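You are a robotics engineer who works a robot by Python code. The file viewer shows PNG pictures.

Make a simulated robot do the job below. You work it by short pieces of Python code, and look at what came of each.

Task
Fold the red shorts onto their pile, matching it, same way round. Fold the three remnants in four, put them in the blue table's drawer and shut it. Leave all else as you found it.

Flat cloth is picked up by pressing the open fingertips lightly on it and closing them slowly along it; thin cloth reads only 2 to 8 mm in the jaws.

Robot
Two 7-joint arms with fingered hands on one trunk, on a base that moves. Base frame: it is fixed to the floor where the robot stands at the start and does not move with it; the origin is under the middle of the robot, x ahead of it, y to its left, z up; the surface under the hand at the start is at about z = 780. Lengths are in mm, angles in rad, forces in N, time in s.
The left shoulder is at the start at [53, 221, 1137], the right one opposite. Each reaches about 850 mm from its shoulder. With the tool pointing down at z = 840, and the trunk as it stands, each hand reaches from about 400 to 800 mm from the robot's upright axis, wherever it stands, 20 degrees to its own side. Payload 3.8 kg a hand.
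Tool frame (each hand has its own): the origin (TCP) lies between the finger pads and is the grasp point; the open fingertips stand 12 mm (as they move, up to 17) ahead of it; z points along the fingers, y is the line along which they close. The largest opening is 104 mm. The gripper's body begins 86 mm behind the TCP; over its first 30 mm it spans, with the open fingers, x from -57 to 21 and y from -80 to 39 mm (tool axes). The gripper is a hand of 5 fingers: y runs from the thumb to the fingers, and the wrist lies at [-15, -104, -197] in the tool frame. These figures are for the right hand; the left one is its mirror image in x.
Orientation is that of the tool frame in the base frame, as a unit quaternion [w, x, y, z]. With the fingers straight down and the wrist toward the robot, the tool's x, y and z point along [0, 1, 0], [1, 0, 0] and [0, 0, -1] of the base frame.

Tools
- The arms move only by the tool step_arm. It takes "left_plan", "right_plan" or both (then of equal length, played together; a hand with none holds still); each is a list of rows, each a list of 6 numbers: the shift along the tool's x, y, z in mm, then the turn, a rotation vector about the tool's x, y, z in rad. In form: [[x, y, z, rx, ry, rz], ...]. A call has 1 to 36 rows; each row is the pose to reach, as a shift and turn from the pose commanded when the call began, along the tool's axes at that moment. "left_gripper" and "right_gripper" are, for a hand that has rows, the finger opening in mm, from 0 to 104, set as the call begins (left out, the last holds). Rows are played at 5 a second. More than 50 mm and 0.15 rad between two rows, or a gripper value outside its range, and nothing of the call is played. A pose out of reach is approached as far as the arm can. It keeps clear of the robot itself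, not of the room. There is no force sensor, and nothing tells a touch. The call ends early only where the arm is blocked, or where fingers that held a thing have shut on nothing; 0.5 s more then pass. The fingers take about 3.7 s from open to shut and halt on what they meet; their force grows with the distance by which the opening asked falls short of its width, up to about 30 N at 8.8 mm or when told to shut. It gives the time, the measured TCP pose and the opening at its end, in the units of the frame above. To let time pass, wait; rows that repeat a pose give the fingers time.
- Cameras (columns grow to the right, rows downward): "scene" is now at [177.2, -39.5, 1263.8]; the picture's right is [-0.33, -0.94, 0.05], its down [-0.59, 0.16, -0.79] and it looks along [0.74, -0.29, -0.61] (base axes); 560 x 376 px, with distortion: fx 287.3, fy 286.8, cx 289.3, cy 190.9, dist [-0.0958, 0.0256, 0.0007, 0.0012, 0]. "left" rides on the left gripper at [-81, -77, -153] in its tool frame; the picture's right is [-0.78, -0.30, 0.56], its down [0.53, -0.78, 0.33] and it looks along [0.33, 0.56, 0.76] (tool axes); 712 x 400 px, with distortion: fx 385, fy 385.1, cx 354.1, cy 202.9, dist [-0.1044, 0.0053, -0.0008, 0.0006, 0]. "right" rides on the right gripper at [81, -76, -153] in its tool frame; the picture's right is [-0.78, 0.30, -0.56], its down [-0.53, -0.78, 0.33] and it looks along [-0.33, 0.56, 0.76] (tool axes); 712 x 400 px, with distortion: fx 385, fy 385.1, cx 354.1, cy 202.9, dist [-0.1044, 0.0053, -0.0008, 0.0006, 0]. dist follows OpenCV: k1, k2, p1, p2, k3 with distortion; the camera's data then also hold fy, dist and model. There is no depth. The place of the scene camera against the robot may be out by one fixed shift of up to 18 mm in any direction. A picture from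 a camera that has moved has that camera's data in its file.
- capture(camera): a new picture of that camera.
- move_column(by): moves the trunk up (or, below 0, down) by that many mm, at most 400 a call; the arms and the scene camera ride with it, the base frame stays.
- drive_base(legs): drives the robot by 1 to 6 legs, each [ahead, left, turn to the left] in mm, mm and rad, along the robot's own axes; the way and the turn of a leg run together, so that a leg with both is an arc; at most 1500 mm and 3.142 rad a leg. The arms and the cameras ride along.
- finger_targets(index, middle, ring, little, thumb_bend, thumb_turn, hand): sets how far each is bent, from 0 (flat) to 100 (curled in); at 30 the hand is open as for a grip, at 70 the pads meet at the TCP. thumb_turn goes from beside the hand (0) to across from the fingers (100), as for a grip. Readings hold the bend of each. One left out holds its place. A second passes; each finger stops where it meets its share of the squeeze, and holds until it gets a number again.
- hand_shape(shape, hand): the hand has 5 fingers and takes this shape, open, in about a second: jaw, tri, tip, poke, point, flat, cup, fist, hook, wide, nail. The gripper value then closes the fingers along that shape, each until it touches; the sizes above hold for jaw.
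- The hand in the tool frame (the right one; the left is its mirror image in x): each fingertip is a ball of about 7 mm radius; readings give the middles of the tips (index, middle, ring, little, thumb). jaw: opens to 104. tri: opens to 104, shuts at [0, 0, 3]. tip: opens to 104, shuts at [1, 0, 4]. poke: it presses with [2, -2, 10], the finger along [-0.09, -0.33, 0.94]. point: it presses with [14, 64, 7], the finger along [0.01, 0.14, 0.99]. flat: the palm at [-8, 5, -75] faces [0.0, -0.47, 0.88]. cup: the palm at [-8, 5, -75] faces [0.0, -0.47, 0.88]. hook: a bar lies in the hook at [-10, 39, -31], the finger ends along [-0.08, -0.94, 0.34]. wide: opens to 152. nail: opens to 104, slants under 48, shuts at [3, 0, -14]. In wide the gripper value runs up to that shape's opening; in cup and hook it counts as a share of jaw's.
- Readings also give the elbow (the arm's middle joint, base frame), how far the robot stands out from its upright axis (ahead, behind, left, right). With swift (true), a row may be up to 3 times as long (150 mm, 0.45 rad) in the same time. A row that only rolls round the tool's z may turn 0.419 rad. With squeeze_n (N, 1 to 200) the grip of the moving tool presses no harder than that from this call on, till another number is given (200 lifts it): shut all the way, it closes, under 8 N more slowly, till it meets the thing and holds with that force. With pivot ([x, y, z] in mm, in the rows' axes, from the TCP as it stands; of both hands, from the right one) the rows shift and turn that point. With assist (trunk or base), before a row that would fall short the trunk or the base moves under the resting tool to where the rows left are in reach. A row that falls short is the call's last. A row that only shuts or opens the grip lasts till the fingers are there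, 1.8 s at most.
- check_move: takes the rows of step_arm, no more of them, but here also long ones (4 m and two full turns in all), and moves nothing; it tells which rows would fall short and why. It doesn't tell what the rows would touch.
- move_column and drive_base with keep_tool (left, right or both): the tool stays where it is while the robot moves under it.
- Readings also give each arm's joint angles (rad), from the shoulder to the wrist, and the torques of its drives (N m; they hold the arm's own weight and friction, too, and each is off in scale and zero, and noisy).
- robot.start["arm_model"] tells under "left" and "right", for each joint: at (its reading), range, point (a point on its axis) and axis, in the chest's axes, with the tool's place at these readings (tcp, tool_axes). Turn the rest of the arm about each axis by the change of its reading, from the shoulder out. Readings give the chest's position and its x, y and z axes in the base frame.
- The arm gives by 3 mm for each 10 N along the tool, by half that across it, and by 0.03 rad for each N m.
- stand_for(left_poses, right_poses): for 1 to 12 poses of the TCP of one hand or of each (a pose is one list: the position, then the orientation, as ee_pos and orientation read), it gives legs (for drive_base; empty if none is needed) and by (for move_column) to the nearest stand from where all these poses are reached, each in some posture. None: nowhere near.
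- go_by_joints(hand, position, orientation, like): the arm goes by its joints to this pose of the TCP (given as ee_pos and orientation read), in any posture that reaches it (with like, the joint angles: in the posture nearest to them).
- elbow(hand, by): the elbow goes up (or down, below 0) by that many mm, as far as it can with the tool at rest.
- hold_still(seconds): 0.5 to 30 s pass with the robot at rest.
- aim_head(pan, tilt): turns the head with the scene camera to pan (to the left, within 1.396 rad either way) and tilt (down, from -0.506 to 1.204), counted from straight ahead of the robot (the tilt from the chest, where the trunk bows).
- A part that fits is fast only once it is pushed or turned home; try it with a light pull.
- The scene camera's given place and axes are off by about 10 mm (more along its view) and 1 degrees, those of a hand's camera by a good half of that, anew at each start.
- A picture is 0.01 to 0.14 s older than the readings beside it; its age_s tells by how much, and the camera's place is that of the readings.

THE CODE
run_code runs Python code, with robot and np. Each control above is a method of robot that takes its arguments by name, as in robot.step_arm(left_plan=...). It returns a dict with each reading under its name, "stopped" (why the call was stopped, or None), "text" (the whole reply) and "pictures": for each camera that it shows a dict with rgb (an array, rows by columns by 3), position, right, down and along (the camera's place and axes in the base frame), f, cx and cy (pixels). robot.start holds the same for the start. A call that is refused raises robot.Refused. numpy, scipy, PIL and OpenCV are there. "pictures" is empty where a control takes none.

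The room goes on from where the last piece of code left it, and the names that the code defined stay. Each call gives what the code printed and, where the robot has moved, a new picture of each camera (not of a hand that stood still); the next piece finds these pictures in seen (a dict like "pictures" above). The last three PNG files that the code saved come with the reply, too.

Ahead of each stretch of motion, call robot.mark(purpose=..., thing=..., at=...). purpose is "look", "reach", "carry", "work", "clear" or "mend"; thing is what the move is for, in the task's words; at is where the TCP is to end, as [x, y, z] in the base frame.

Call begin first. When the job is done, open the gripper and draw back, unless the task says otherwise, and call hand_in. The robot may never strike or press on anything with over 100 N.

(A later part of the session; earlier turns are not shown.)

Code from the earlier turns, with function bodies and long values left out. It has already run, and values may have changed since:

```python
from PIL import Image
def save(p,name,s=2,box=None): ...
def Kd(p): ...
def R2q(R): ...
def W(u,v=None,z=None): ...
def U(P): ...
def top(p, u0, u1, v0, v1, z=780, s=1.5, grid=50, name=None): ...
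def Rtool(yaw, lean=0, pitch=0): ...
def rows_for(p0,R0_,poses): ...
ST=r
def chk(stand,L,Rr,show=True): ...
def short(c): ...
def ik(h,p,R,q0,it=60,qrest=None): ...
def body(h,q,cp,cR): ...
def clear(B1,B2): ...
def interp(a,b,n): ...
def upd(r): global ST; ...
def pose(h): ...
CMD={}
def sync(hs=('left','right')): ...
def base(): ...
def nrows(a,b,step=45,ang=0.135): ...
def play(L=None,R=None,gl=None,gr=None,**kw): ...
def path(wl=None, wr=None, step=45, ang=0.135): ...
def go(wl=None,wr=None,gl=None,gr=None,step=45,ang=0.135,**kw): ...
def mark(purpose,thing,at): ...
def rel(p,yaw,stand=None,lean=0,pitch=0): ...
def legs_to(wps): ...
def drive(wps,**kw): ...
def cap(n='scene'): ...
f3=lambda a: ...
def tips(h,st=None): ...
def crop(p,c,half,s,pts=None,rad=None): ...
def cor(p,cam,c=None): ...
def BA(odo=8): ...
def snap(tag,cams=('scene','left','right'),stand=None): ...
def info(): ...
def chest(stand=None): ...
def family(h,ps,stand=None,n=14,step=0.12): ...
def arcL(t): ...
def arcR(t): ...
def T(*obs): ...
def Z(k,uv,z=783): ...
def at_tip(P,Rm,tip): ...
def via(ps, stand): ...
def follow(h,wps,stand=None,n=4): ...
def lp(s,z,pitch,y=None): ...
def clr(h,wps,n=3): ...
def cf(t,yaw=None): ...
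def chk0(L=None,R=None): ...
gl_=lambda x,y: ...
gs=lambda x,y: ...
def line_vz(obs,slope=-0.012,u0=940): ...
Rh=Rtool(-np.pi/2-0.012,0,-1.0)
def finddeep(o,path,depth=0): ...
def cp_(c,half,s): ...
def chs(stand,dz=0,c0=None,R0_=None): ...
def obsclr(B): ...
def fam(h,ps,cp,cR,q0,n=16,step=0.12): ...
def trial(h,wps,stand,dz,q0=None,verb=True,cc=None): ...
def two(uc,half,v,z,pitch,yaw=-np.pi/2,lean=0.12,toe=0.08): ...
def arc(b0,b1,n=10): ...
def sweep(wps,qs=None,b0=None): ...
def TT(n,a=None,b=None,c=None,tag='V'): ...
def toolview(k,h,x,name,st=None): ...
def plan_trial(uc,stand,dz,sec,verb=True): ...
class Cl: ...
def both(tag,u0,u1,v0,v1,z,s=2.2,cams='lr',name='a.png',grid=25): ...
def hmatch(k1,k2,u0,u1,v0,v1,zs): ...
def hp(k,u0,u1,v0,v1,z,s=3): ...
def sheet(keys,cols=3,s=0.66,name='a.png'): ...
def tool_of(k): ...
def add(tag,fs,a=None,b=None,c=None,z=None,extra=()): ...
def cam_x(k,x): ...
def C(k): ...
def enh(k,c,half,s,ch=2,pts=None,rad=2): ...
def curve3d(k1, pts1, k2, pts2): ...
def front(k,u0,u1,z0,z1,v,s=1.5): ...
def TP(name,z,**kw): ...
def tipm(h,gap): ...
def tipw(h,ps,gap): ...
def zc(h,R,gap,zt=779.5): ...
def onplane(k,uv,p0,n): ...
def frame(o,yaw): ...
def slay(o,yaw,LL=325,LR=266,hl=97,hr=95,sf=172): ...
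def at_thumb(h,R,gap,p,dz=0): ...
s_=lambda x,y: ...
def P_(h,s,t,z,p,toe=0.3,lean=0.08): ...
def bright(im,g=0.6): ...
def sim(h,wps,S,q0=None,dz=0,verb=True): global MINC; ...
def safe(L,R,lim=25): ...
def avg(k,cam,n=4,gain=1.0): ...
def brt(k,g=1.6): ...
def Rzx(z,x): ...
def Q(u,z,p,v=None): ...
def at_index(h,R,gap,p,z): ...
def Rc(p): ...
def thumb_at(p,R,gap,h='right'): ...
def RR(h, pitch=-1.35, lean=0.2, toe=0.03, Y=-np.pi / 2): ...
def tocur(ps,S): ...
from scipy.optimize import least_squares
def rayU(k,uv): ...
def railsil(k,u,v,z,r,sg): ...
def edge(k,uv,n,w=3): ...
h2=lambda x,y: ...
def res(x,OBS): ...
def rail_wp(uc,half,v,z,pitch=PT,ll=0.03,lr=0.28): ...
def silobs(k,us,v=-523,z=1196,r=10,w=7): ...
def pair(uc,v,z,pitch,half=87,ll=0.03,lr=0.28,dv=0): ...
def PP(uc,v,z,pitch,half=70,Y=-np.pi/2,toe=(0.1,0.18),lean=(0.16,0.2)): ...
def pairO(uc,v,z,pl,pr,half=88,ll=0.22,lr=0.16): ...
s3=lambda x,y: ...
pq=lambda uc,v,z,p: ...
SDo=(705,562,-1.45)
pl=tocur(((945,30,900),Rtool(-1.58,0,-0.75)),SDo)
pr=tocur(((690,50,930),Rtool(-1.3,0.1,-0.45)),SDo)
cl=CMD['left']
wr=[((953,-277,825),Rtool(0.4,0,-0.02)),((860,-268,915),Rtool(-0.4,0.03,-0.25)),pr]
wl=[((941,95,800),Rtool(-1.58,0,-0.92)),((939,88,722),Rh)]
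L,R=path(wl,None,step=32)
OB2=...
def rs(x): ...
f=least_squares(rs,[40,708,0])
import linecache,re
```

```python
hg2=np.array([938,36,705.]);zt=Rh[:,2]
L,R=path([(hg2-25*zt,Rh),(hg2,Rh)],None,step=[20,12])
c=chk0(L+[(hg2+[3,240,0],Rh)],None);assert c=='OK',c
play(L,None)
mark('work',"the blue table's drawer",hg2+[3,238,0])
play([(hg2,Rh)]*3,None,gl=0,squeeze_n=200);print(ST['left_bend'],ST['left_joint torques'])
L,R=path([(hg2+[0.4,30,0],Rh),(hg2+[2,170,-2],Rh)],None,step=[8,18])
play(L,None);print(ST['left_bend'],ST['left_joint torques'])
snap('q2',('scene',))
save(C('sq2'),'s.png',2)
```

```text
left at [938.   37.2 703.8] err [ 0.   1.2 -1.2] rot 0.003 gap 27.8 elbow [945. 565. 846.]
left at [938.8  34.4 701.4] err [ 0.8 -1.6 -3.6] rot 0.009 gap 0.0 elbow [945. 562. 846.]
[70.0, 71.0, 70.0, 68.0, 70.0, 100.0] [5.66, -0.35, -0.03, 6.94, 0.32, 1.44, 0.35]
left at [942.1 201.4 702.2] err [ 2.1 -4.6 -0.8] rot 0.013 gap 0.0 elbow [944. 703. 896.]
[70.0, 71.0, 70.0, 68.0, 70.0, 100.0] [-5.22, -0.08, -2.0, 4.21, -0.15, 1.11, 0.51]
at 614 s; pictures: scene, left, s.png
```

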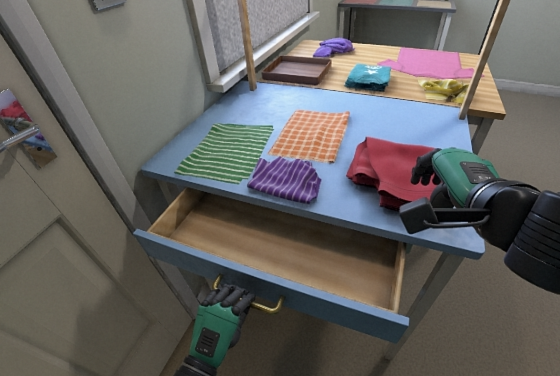

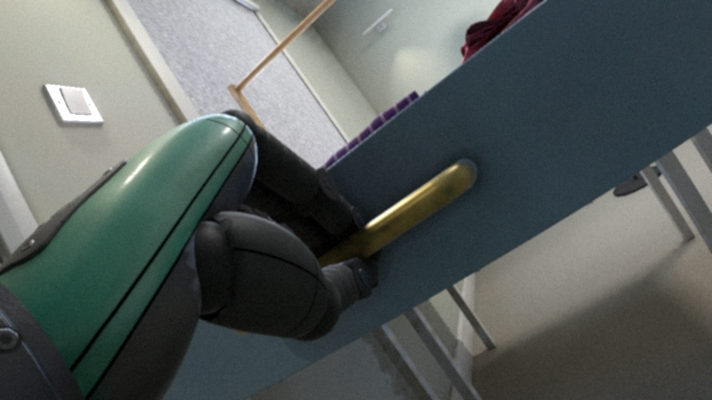

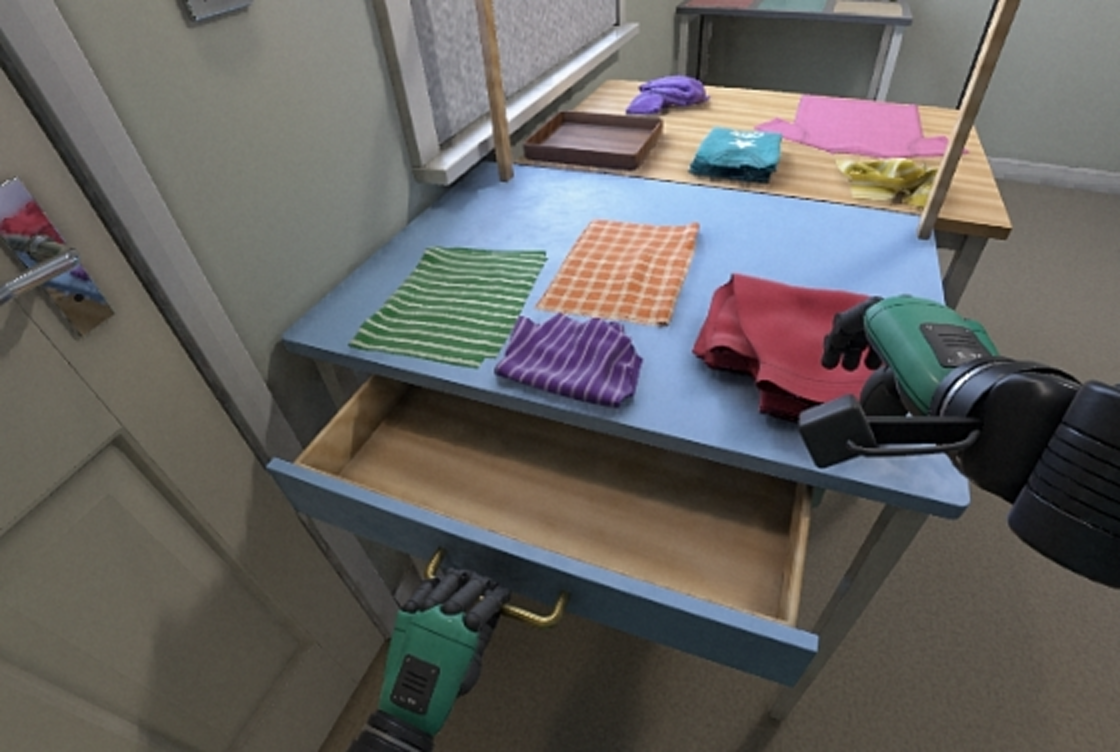

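```python
L,R=path([(hg2+[2.6,215,-2],Rh),(hg2+[3,241,-2],Rh)],None,step=[15,9])
play(L,None);print(ST['left_joint torques'])
pm=pose('left')[0].copy();HG_OPEN2=pm.copy()
mark('clear',"the blue table's drawer",(975,150,880))
play([(pm+[-1,1,0],Rh)]*3,None,gl=29)
wl=[(pm+[-1,1,0]-32*zt,Rh),(pm+[5,30,75],Rtool(-1.58,0,-0.9)),((975,215,845),Rtool(-1.6,0,-0.75)),((1010,110,875),Rtool(-1.62,-0.1,-0.65))]
L,R=path(wl,None,step=[16,30,40,40]);sim('left',wl,None);safe(L,None)
play(L,None)
snap('q3')
save(C('sq3'),'s.png',2)
```

```text
left at [943.5 271.5 702.2] err [ 2.5 -5.5 -0.8] rot 0.010 gap 0.0 elbow [962. 747. 934.]
[-9.25, -0.18, -2.89, 2.74, -0.73, 0.74, 0.49]
left at [942.6 273.3 701.6] err [ 0.   0.8 -0.6] rot 0.001 gap 27.0 elbow [962. 746. 934.]
  l [943. 299. 719.] e 0 elb [963. 767. 957.] wall 343 lever 400 axis 153 low 680 [-0.84  0.22 -0.04  1.93  0.13  0.71 -0.01]
  l [949. 301. 777.] e 0 elb [ 966.  795. 1000.] wall 340 lever 365 axis 158 low 757 [-1.02  0.24  0.04  2.25  0.16  0.47 -0.01]
  l [975. 215. 845.] e 2 elb [1000.  753.  951.] wall 306 lever 306 axis 238 low 834 [-0.78  0.33  0.16  2.48  0.25 -0.16  0.08]
  l [1010.  110.  875.] e 0 elb [1074.  633.  902.] wall 232 lever 233 axis 305 low 830 [-0.28  0.56  0.16  2.3   0.47 -0.55  0.23]
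left wall,lever,err [232. 233.   2.]
left at [1009.6  110.3  873.4] err [-0.4  0.3 -1.6] rot 0.004 gap 27.8 elbow [1076.  633.  904.]
at 620 s; pictures: scene, left, s.png
```

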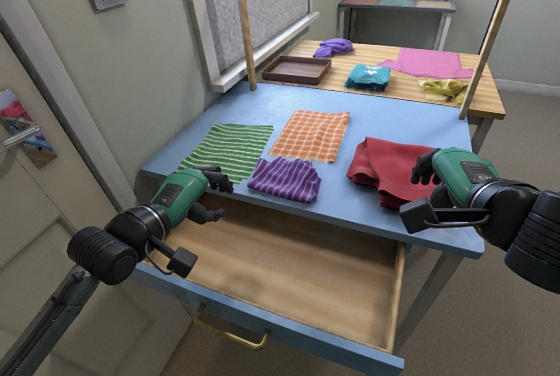

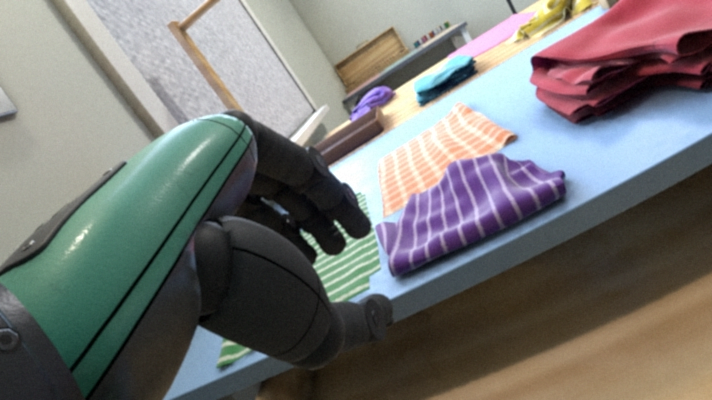

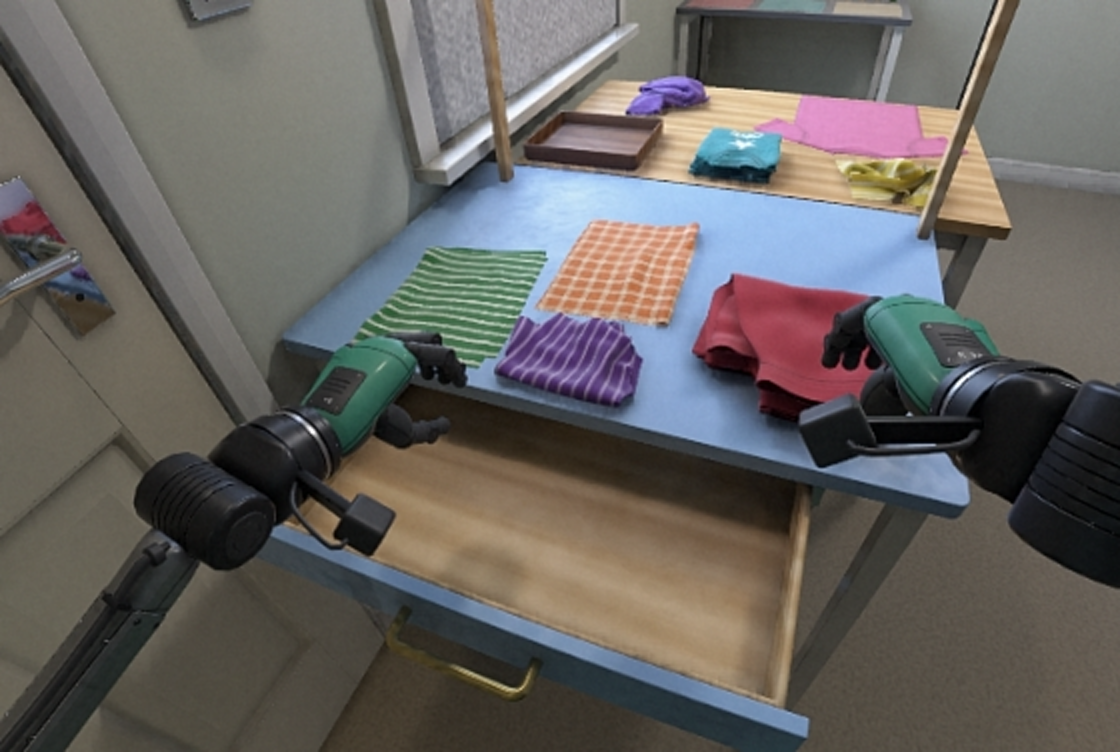

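```python
SD=(742,522,-1.45)
mark('reach','purple remnant',(1025,20,830))
drive([SD])
snap('q4');sync()
print(base(),pose('left')[0],pose('right')[0])
a=top(brt('sq4',1.2),820,1300,-450,60,z=783,s=1.8,grid=20)
b=top(brt('sq4',1.4),640,1260,-60,300,z=750,s=1.4,grid=20)
Image.fromarray(a).save('a.png');Image.fromarray(b).save('b.png')
save(C('lq4'),'l.png',2)
```

```text
base [741.61 519.13  -1.45] stands out [560.0, 380.0, 450.0, 500.0]
[741.61 519.13  -1.45] [1050.29   62.42  872.4 ] [727.41   2.8  928.  ]
at 622 s; pictures: scene, right, left, a.png, b.png, l.png
```

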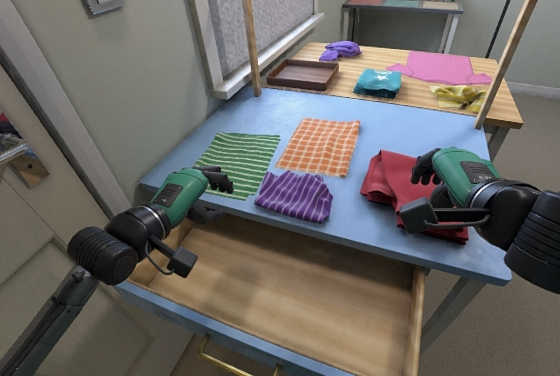

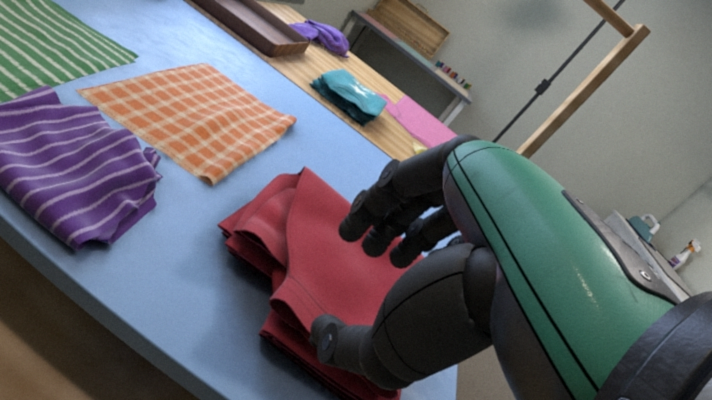

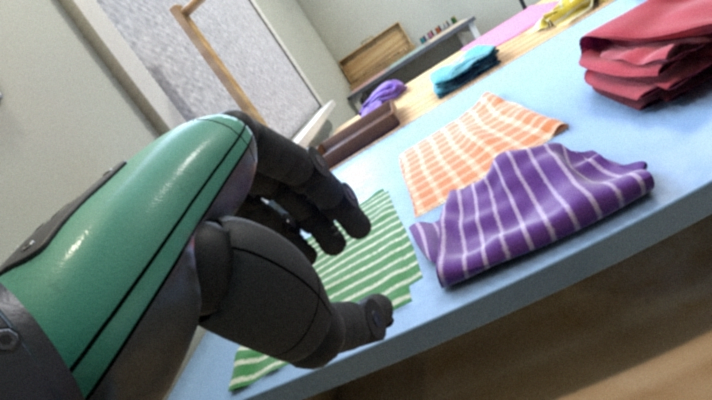

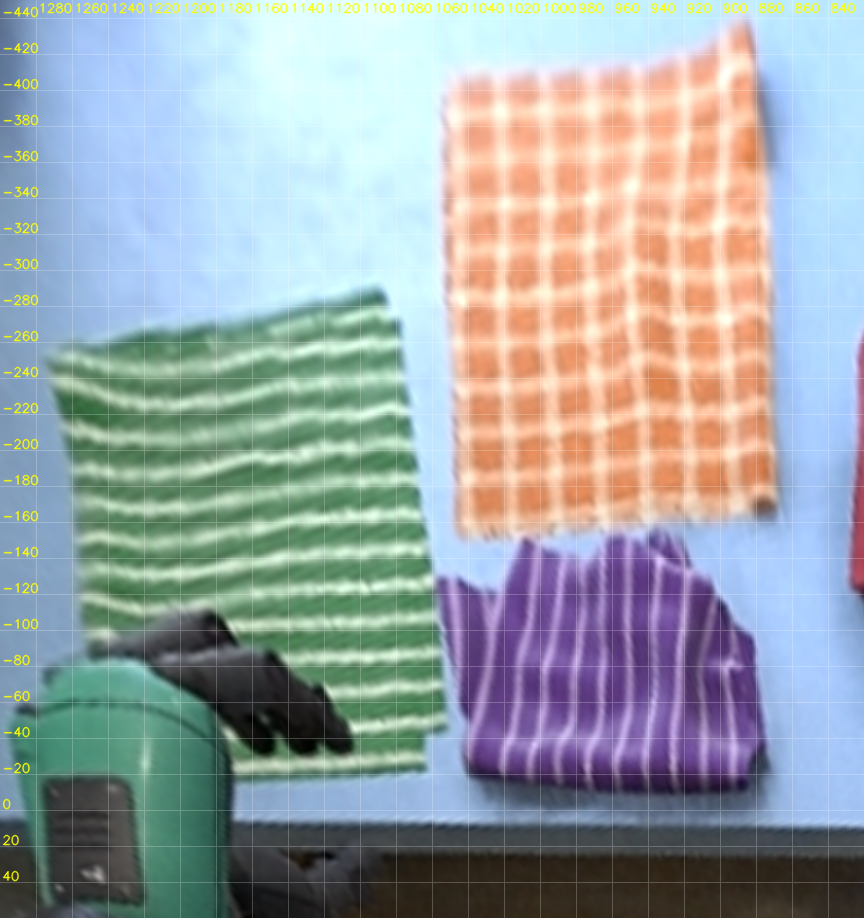

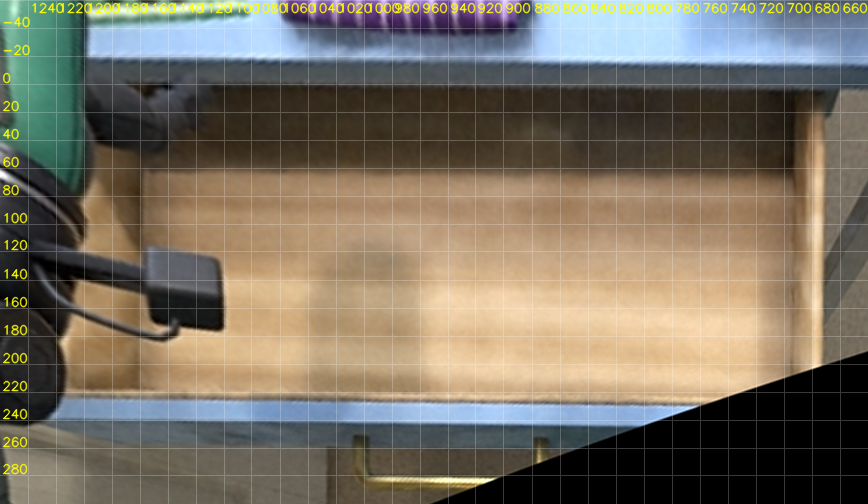

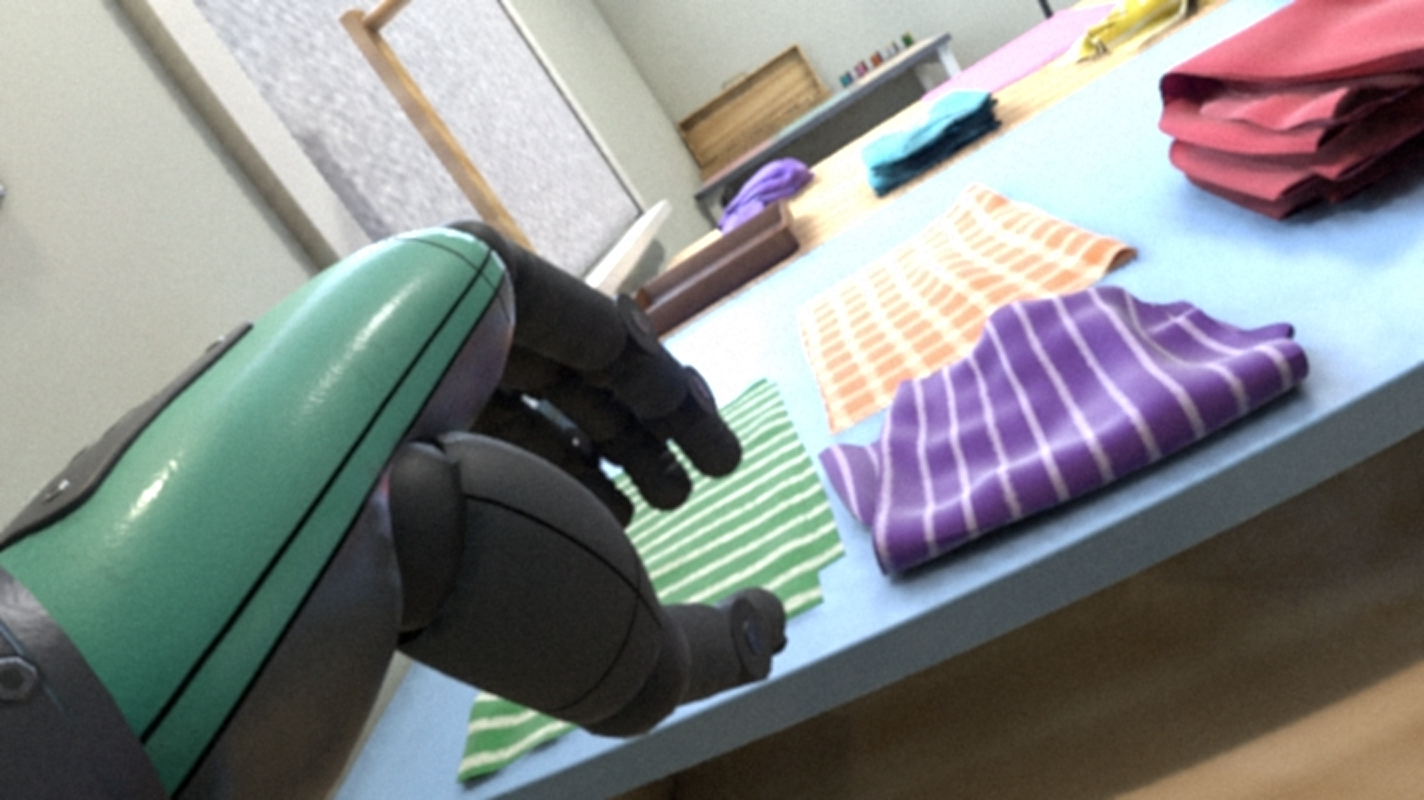

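```python
from scipy.optimize import brentq
sync()
TOE={'left':-0.17,'right':0.22};LEAN={'left':-0.17,'right':0.2}
def scoop(h,uf,vt,zt_,g,zf,Y=-np.pi/2):
    # thumb-tip centre at (vt,zt_), lowest finger's underside at zf, index/middle at u=uf
    def f(p):
        t=tipm(h,g)@Rtool(Y+TOE[h],LEAN[h],p).T;return (t[:3,2].min()-7-t[4,2]+zt_)-zf
    p=brentq(f,-1.3,0.3);Rm=Rtool(Y+TOE[h],LEAN[h],p);t=tipm(h,g)@Rm.T
    return np.array([uf-t[:2,0].mean(),vt-t[4,1],zt_-t[4,2]]),Rm,p
for g in (54,40,26,12,3):
    for h,uf in(('left',1020),('right',906)):
        p,Rm,pt=scoop(h,uf,19,778,g,781.5);print(g,h,np.round(p),round(pt,2),np.round(tipw(h,(p,Rm),g)[[0,1,2,4]]).tolist())
a=scoop('left',1020,19,778,54,781.5);b=scoop('right',906,19,778,54,781.5)
wl=[(a[0]+[8,25,62],a[1]),(a[0]+[0,4,36],a[1])];wr=[((830,20,915),Rtool(-1.32,0.15,-0.3)),(b[0]+[0,4,36],b[1])]
L,R=path(wl,wr,step=[40,30]);print(len(L));sim('left',wl,None)
e=[scoop(h,uf,19,778,3,781.5)[:2] for h,uf in(('left',1020),('right',906))]
safe(L+[a[:2],e[0]],R+[b[:2],e[1]])
```

```text
54 left [1023.  -14.  787.] -0.2 [[1012.0, -47.0, 791.0], [1028.0, -50.0, 789.0], [1045.0, -53.0, 789.0], [1027.0, 19.0, 778.0]]
54 right [902. -14. 788.] -0.21 [[914.0, -47.0, 791.0], [898.0, -50.0, 789.0], [881.0, -54.0, 789.0], [896.0, 19.0, 778.0]]
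40 left [1021.   -7.  787.] -0.25 [[1012.0, -33.0, 791.0], [1028.0, -36.0, 789.0], [1045.0, -38.0, 789.0], [1024.0, 19.0, 778.0]]
40 right [903.  -7. 788.] -0.26 [[914.0, -33.0, 791.0], [898.0, -36.0, 789.0], [881.0, -39.0, 789.0], [900.0, 19.0, 778.0]]
26 left [1020.    1.  787.] -0.34 [[1012.0, -19.0, 791.0], [1028.0, -22.0, 789.0], [1045.0, -24.0, 789.0], [1022.0, 19.0, 778.0]]
26 right [905.   1. 787.] -0.35 [[914.0, -19.0, 791.0], [898.0, -22.0, 788.0], [881.0, -25.0, 789.0], [903.0, 19.0, 778.0]]
12 left [1019.    9.  787.] -0.52 [[1012.0, -4.0, 791.0], [1028.0, -7.0, 788.0], [1045.0, -8.0, 789.0], [1019.0, 19.0, 778.0]]
12 right [906.   9. 787.] -0.54 [[914.0, -4.0, 791.0], [898.0, -7.0, 788.0], [881.0, -9.0, 789.0], [906.0, 19.0, 778.0]]
3 left [1018.   15.  786.] -0.83 [[1012.0, 6.0, 791.0], [1028.0, 4.0, 788.0], [1045.0, 4.0, 789.0], [1017.0, 19.0, 778.0]]
3 right [908.  16. 787.] -0.92 [[914.0, 8.0, 792.0], [898.0, 5.0, 789.0], [881.0, 4.0, 788.0], [909.0, 19.0, 778.0]]
8
  l [1031.   11.  849.] e 0 elb [1173.  452.  933.] wall 133 lever 161 axis 365 low 844 [ 0.32  0.77 -0.18  1.98  0.85 -1.03  0.21]
  l [1023.  -10.  823.] e 0 elb [1159.  437.  923.] wall 147 lever 173 axis 354 low 818 [ 0.37  0.71 -0.26  1.87  0.8  -0.99  0.18]
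left wall,lever,err [136. 162.   0.]
at 622 s; pictures: scene
```

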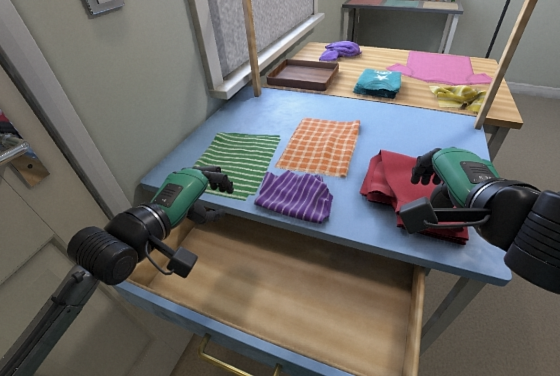

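```python
UF={'left':1015,'right':904}
a=scoop('left',UF['left'],19,778,54,781.5);b=scoop('right',UF['right'],19,778,54,781.5)
wl=[(a[0]+[12,25,62],a[1]),(a[0]+[0,4,36],a[1])];wr=[((835,25,910),Rtool(-1.32,0.15,-0.3)),(b[0]+[0,4,36],b[1])]
L,R=path(wl,wr,step=[36,26])
e=[scoop(h,UF[h],19,778,3,781.5)[:2] for h in UF]
safe(L+[a[:2],e[0]],R+[b[:2],e[1]])
mark('reach','purple remnant',b[0])
play(L,R,gl=54,gr=54)
snap('q5')
ims=[top(brt(k+'q5',1.3),850,1090,-160,50,z=779.5,s=2.6,grid=10) for k in 'slr']
Image.fromarray(np.hstack(ims)).save('a.png')
```

```text
left wall,lever,err [136. 163.   0.]
left at [1017.9   -9.1  824.9] err [0.3 0.9 1.5] rot 0.005 gap 50.9 elbow [1157.  437.  922.]
right at [899.5  -9.3 825.1] err [-0.2  0.5  1.5] rot 0.003 gap 52.6 elbow [499. 191. 980.]
at 625 s; pictures: scene, right, left, a.png
```

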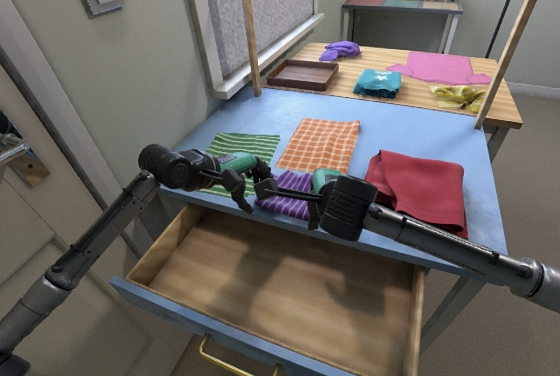

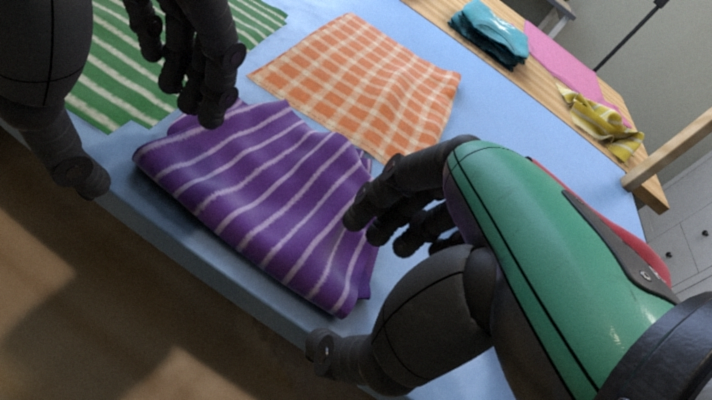

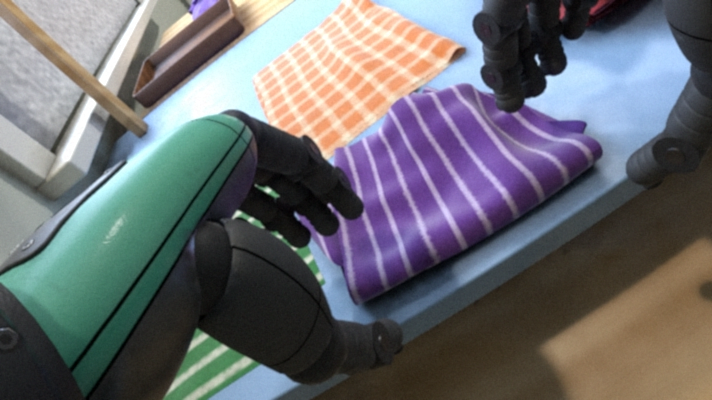

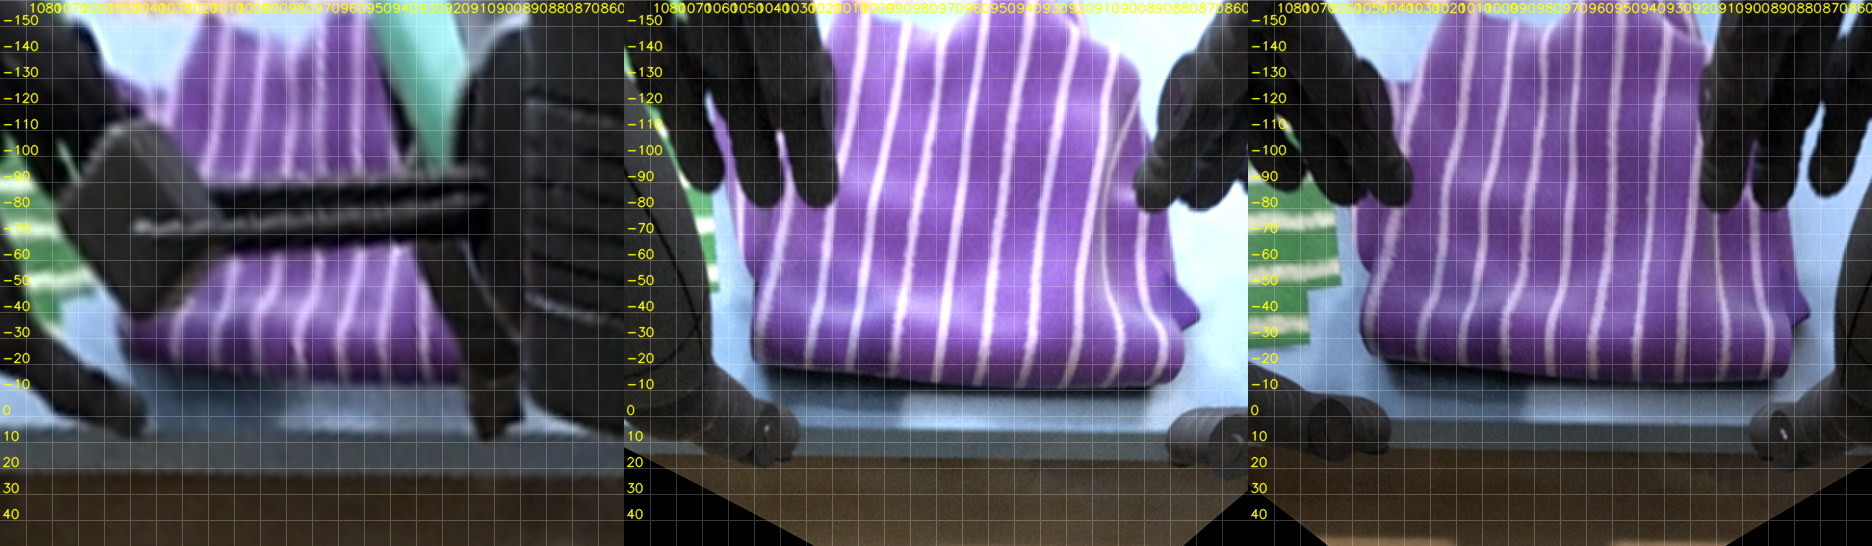

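```python
VT=17
sc=lambda g,zf=781.3:[scoop(h,UF[h],VT,778,g,zf)[:2] for h in UF]
a,b=sc(54)
L,R=path([(a[0]+[0,0,12],a[1]),a],[(b[0]+[0,0,12],b[1]),b],step=[14,6])
play(L,R);info()
S_=[sc(g) for g in (49,43,37,31,26,22)]
mark('work','purple remnant',S_[-1][1][0])
play([s[0] for s in S_],[s[1] for s in S_],gl=22,gr=22,squeeze_n=14);info()
snap('q6')
Image.fromarray(np.hstack([enh('lq6',(400,250),(130,120),3),enh('rq6',(310,250),(130,120),3)])).save('b.png')
```

```text
left at [1017.4  -15.2  789. ] err [-0.3  0.9  1.7] rot 0.005 gap 50.9 elbow [1148.  437.  914.]
right at [899.  -15.5 789.1] err [-0.7  0.4  1.6] rot 0.006 gap 52.6 elbow [502. 199. 968.]
left tq [10.58, 3.15, 6.7, 5.65, -0.05, 0.83, 0.06] bend [50.0, 50.0, 49.0, 50.0, 50.0, 100.0] tipz [786.8 783.1 783.8 793.1 773.5]
right tq [13.56, -2.35, 6.39, 4.27, -0.97, 0.49, 0.04] bend [50.0, 49.0, 49.0, 49.0, 50.0, 100.0] tipz [786.7 782.6 783.  792.3 771.8]
left at [1014.3    1.9  789.1] err [-0.6  1.1  1.9] rot 0.003 gap 23.2 elbow [1145.  484.  906.]
right at [902.8   1.2 789.5] err [-0.4  0.4  2.2] rot 0.005 gap 22.4 elbow [499. 211. 953.]
left tq [9.22, 3.23, 6.01, 5.5, 0.09, 0.8, 0.0] bend [63.0, 61.0, 63.0, 63.0, 61.0, 100.0] tipz [786.4 783.2 784.  792.5 775.1]
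right tq [12.99, -2.67, 6.3, 4.35, -0.95, 0.31, -0.01] bend [62.0, 62.0, 62.0, 62.0, 61.0, 100.0] tipz [787.3 782.6 783.7 791.7 773.3]
at 628 s; pictures: scene, right, left, b.png
```

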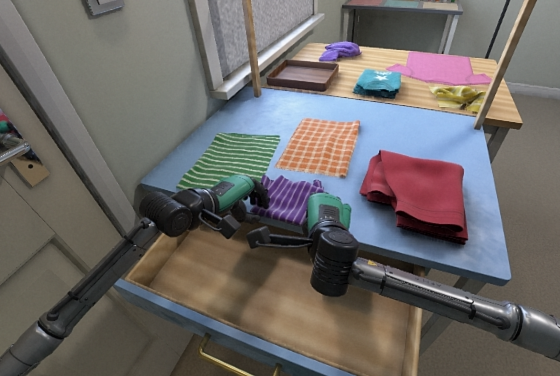

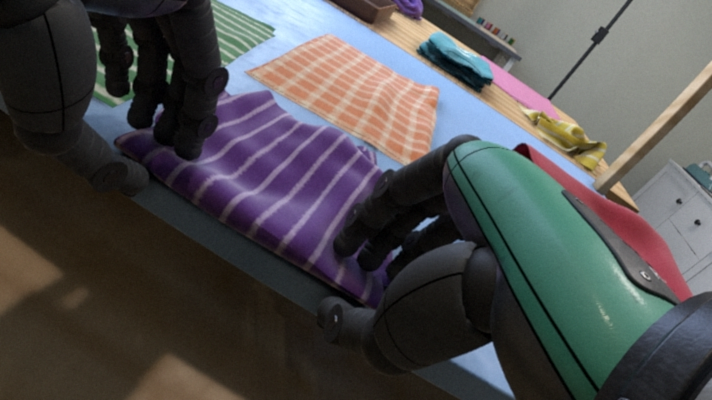

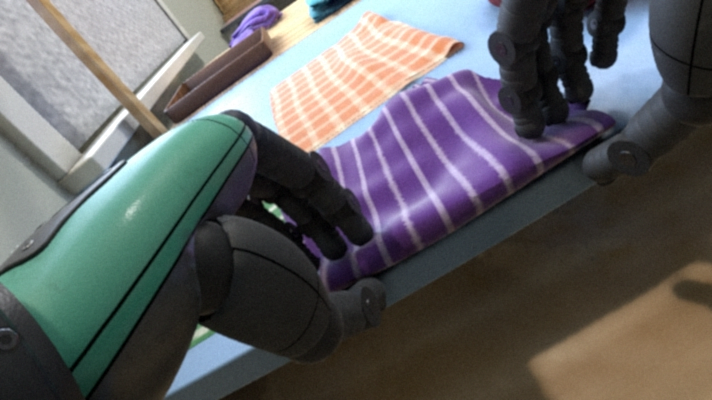

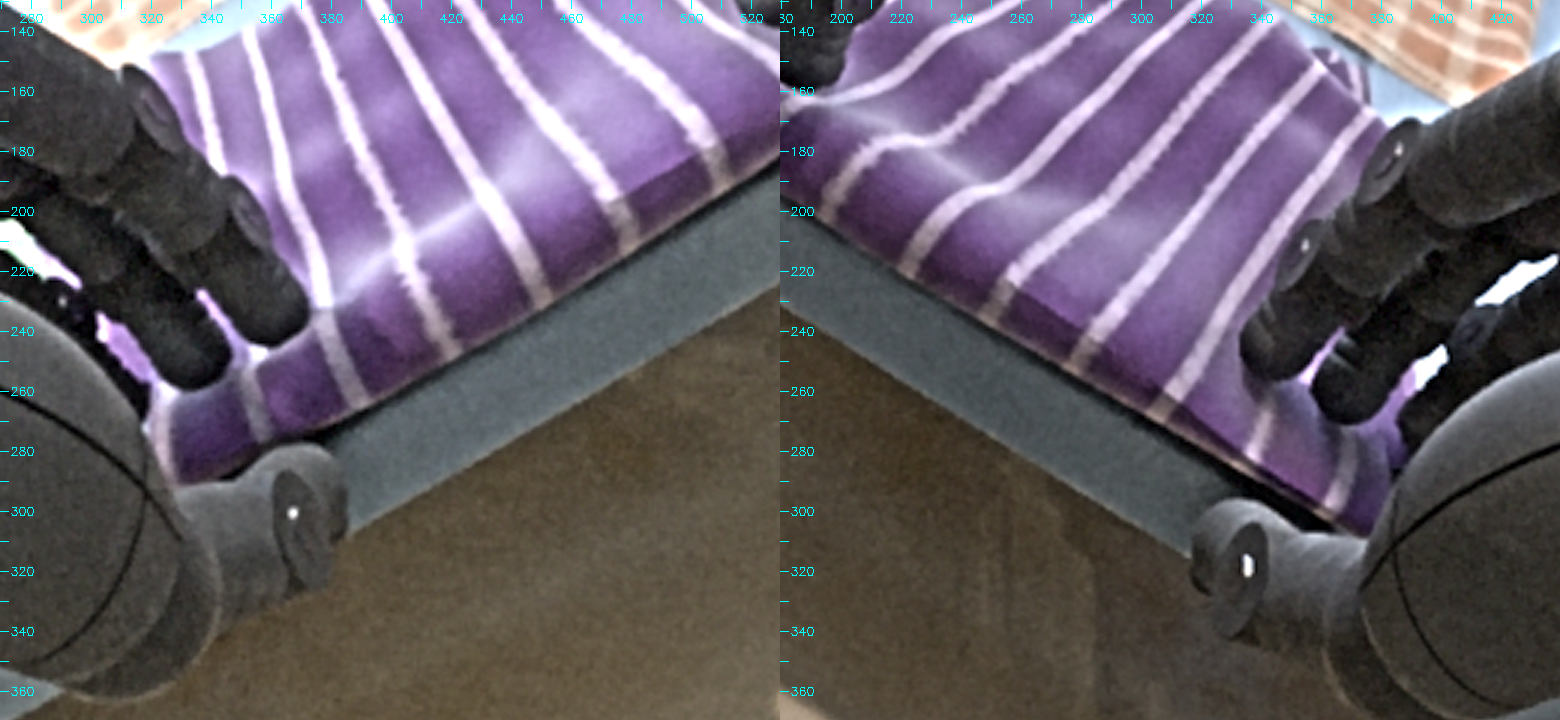

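```python
ims=[top(brt(k,1.4),850,1090,-180,40,z=783,s=2.6,grid=20) for k in ('sq4','lq5','rq5')]
ims2=[top(brt(k,1.4),850,1090,-180,40,z=783,s=2.6,grid=20) for k in ('sq6','lq6','rq6')]
Image.fromarray(np.vstack([np.hstack(ims),np.hstack(ims2)])).save('a.png')
for h in UF:print(np.round(U(tips(h)),1))
```

```text
[[1005.8  -14.6  793.4]
 [1021.9  -18.9  790.2]
 [1038.4  -18.7  791. ]
 [1056.6  -19.2  799.5]
 [1015.7   16.8  782.1]]
[[911.8 -15.5 794.3]
 [895.7 -19.4 789.6]
 [878.2 -21.9 790.7]
 [860.9 -22.7 798.7]
 [900.6  17.7 780.3]]
at 628 s; pictures: a.png
```

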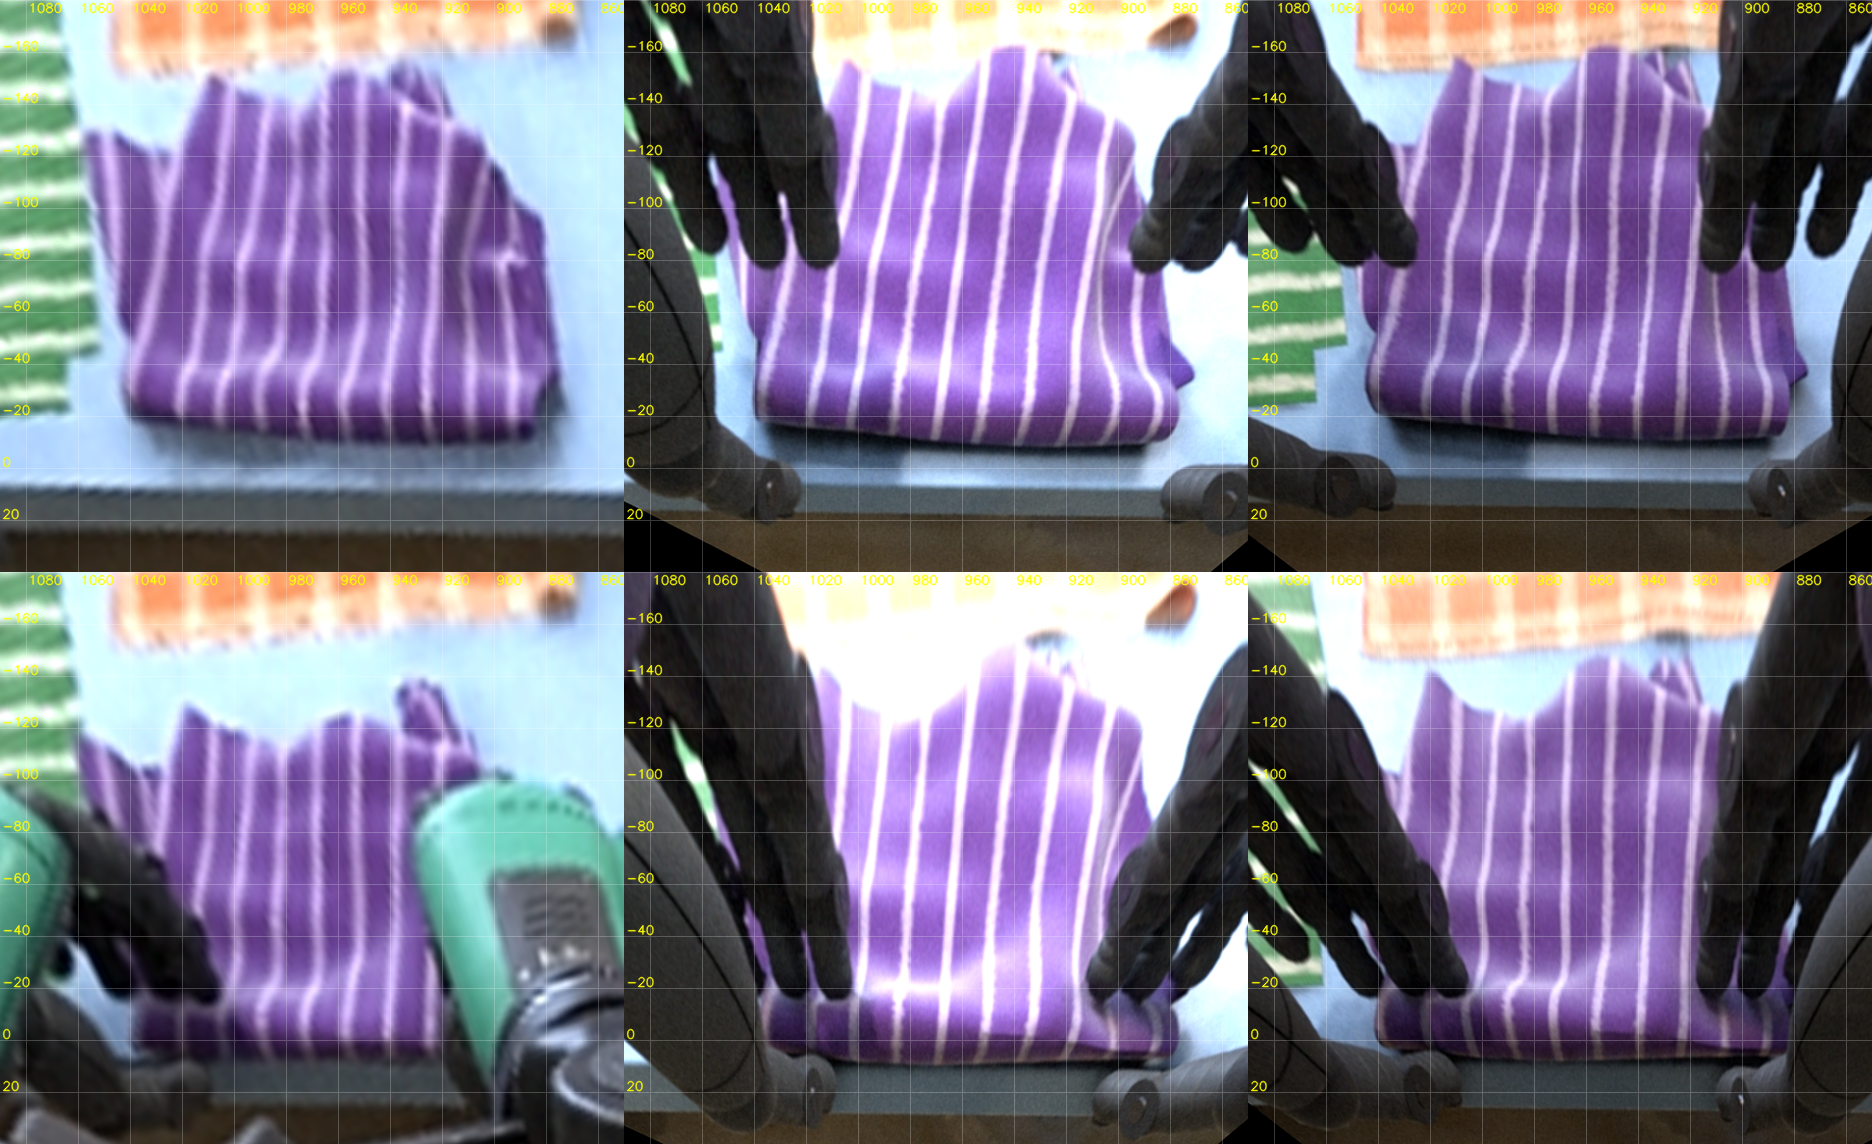

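```python
S_=[sc(24,789),sc(30,794),sc(36,795),sc(39,792),sc(39,785),sc(39,780)]
play([s[0] for s in S_],[s[1] for s in S_],gl=39,gr=39);info()
S_=[sc(g,779.8) for g in (35,29.5,24,18.5,14)]
play([s[0] for s in S_],[s[1] for s in S_],gl=14,gr=14);info()
for h in UF:print(np.round(U(tips(h)),1))
snap('q7')
Image.fromarray(np.hstack([enh('lq7',(400,250),(130,120),3),enh('rq7',(310,250),(130,120),3)])).save('b.png')
ims2=[top(brt(k,1.4),850,1090,-180,60,z=783,s=2.6,grid=20) for k in ('sq7','lq7','rq7')]
Image.fromarray(np.hstack(ims2)).save('a.png')
```

```text
Traceback (most recent call last):
  File "code299", line 2, in <module>
    play([s[0] for s in S_],[s[1] for s in S_],gl=39,gr=39);info()
    ~~~~^^^^^^^^^^^^^^^^^^^^^^^^^^^^^^^^^^^^^^^^^^^^^^^^^^^
  File "code9", line 22, in play
    r=upd(robot.step_arm(**a))
          ~~~~~~~~~~~~~~^^^^^
Refused: row 1 steps farther than a row can; nothing moved
at 628 s; pictures: scene
```

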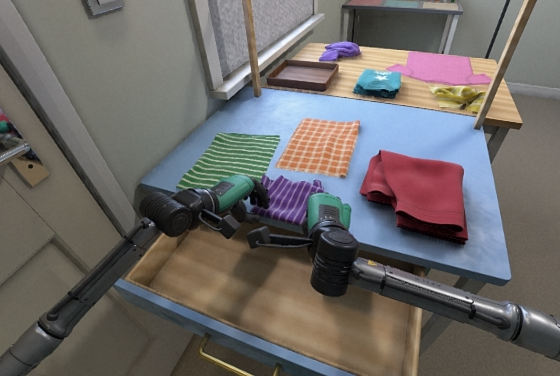

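```python
up=lambda s,d:[(x[0]+[0,0,d],x[1]) for x in s]
s=up(sc(22),8);play([s[0]],[s[1]])
S_=[up(sc(27),9),up(sc(33),9),up(sc(39),8),up(sc(39),3),sc(39,780)]
play([s[0] for s in S_],[s[1] for s in S_],gl=39,gr=39);info()
S_=[sc(g,779.8) for g in (35,29.5,24,18.5,14)]
play([s[0] for s in S_],[s[1] for s in S_],gl=14,gr=14);info()
for h in UF:print(np.round(U(tips(h)),1))
snap('q7')
Image.fromarray(np.hstack([enh('lq7',(400,250),(130,120),3),enh('rq7',(310,250),(130,120),3)])).save('b.png')
ims2=[top(brt(k,1.4),850,1090,-180,60,z=783,s=2.6,grid=20) for k in ('sq7','lq7','rq7')]
Image.fromarray(np.hstack(ims2)).save('a.png')
```

```text
left at [1014.8    1.2  796.9] err [-0.1  0.5  1.7] rot 0.004 gap 23.8 elbow [1146.  483.  907.]
right at [903.1   1.6 796.2] err [-0.1  0.7  0.9] rot 0.003 gap 22.6 elbow [499. 209. 955.]
left at [1015.8   -7.3  788.2] err [-0.8  1.2  1.5] rot 0.003 gap 38.9 elbow [1149.  450.  913.]
right at [900.6  -7.8 788.5] err [-0.6  0.5  1.7] rot 0.003 gap 38.2 elbow [502. 202. 964.]
left tq [10.4, 3.74, 6.87, 5.33, 0.08, 0.77, 0.05] bend [56.0, 55.0, 55.0, 55.0, 55.0, 100.0] tipz [783.8 781.3 782.4 791.8 772.9]
right tq [13.14, -2.47, 6.21, 4.68, -0.96, 0.33, 0.03] bend [55.0, 55.0, 55.0, 55.0, 55.0, 100.0] tipz [785.5 781.9 781.2 790.8 772.9]
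left at [1013.9    5.8  789. ] err [-0.5  0.9  2.6] rot 0.008 gap 14.1 elbow [1144.  496.  906.]
right at [903.2   5.8 788.2] err [-0.7  0.9  1.7] rot 0.004 gap 13.8 elbow [499. 216. 948.]
left tq [8.19, 3.34, 5.68, 5.01, -0.01, 0.71, -0.02] bend [68.0, 67.0, 67.0, 67.0, 65.0, 100.0] tipz [784.8 782.8 782.  791.6 781.8]
right tq [12.38, -2.18, 5.64, 4.5, -0.94, 0.2, -0.04] bend [69.0, 68.0, 68.0, 67.0, 65.0, 100.0] tipz [784.5 781.9 779.7 789.2 781.4]
[[1006.6   -4.7  791.8]
 [1022.8   -7.9  789.8]
 [1039.4   -8.8  789. ]
 [1056.7   -8.8  798.6]
 [1012.7    9.   788.8]]
[[910.9  -4.1 791.5]
 [895.1  -8.6 788.9]
 [877.4  -9.8 786.7]
 [861.2 -10.1 796.2]
 [903.6   9.9 788.4]]
at 631 s; pictures: scene, right, left, b.png, a.png
```

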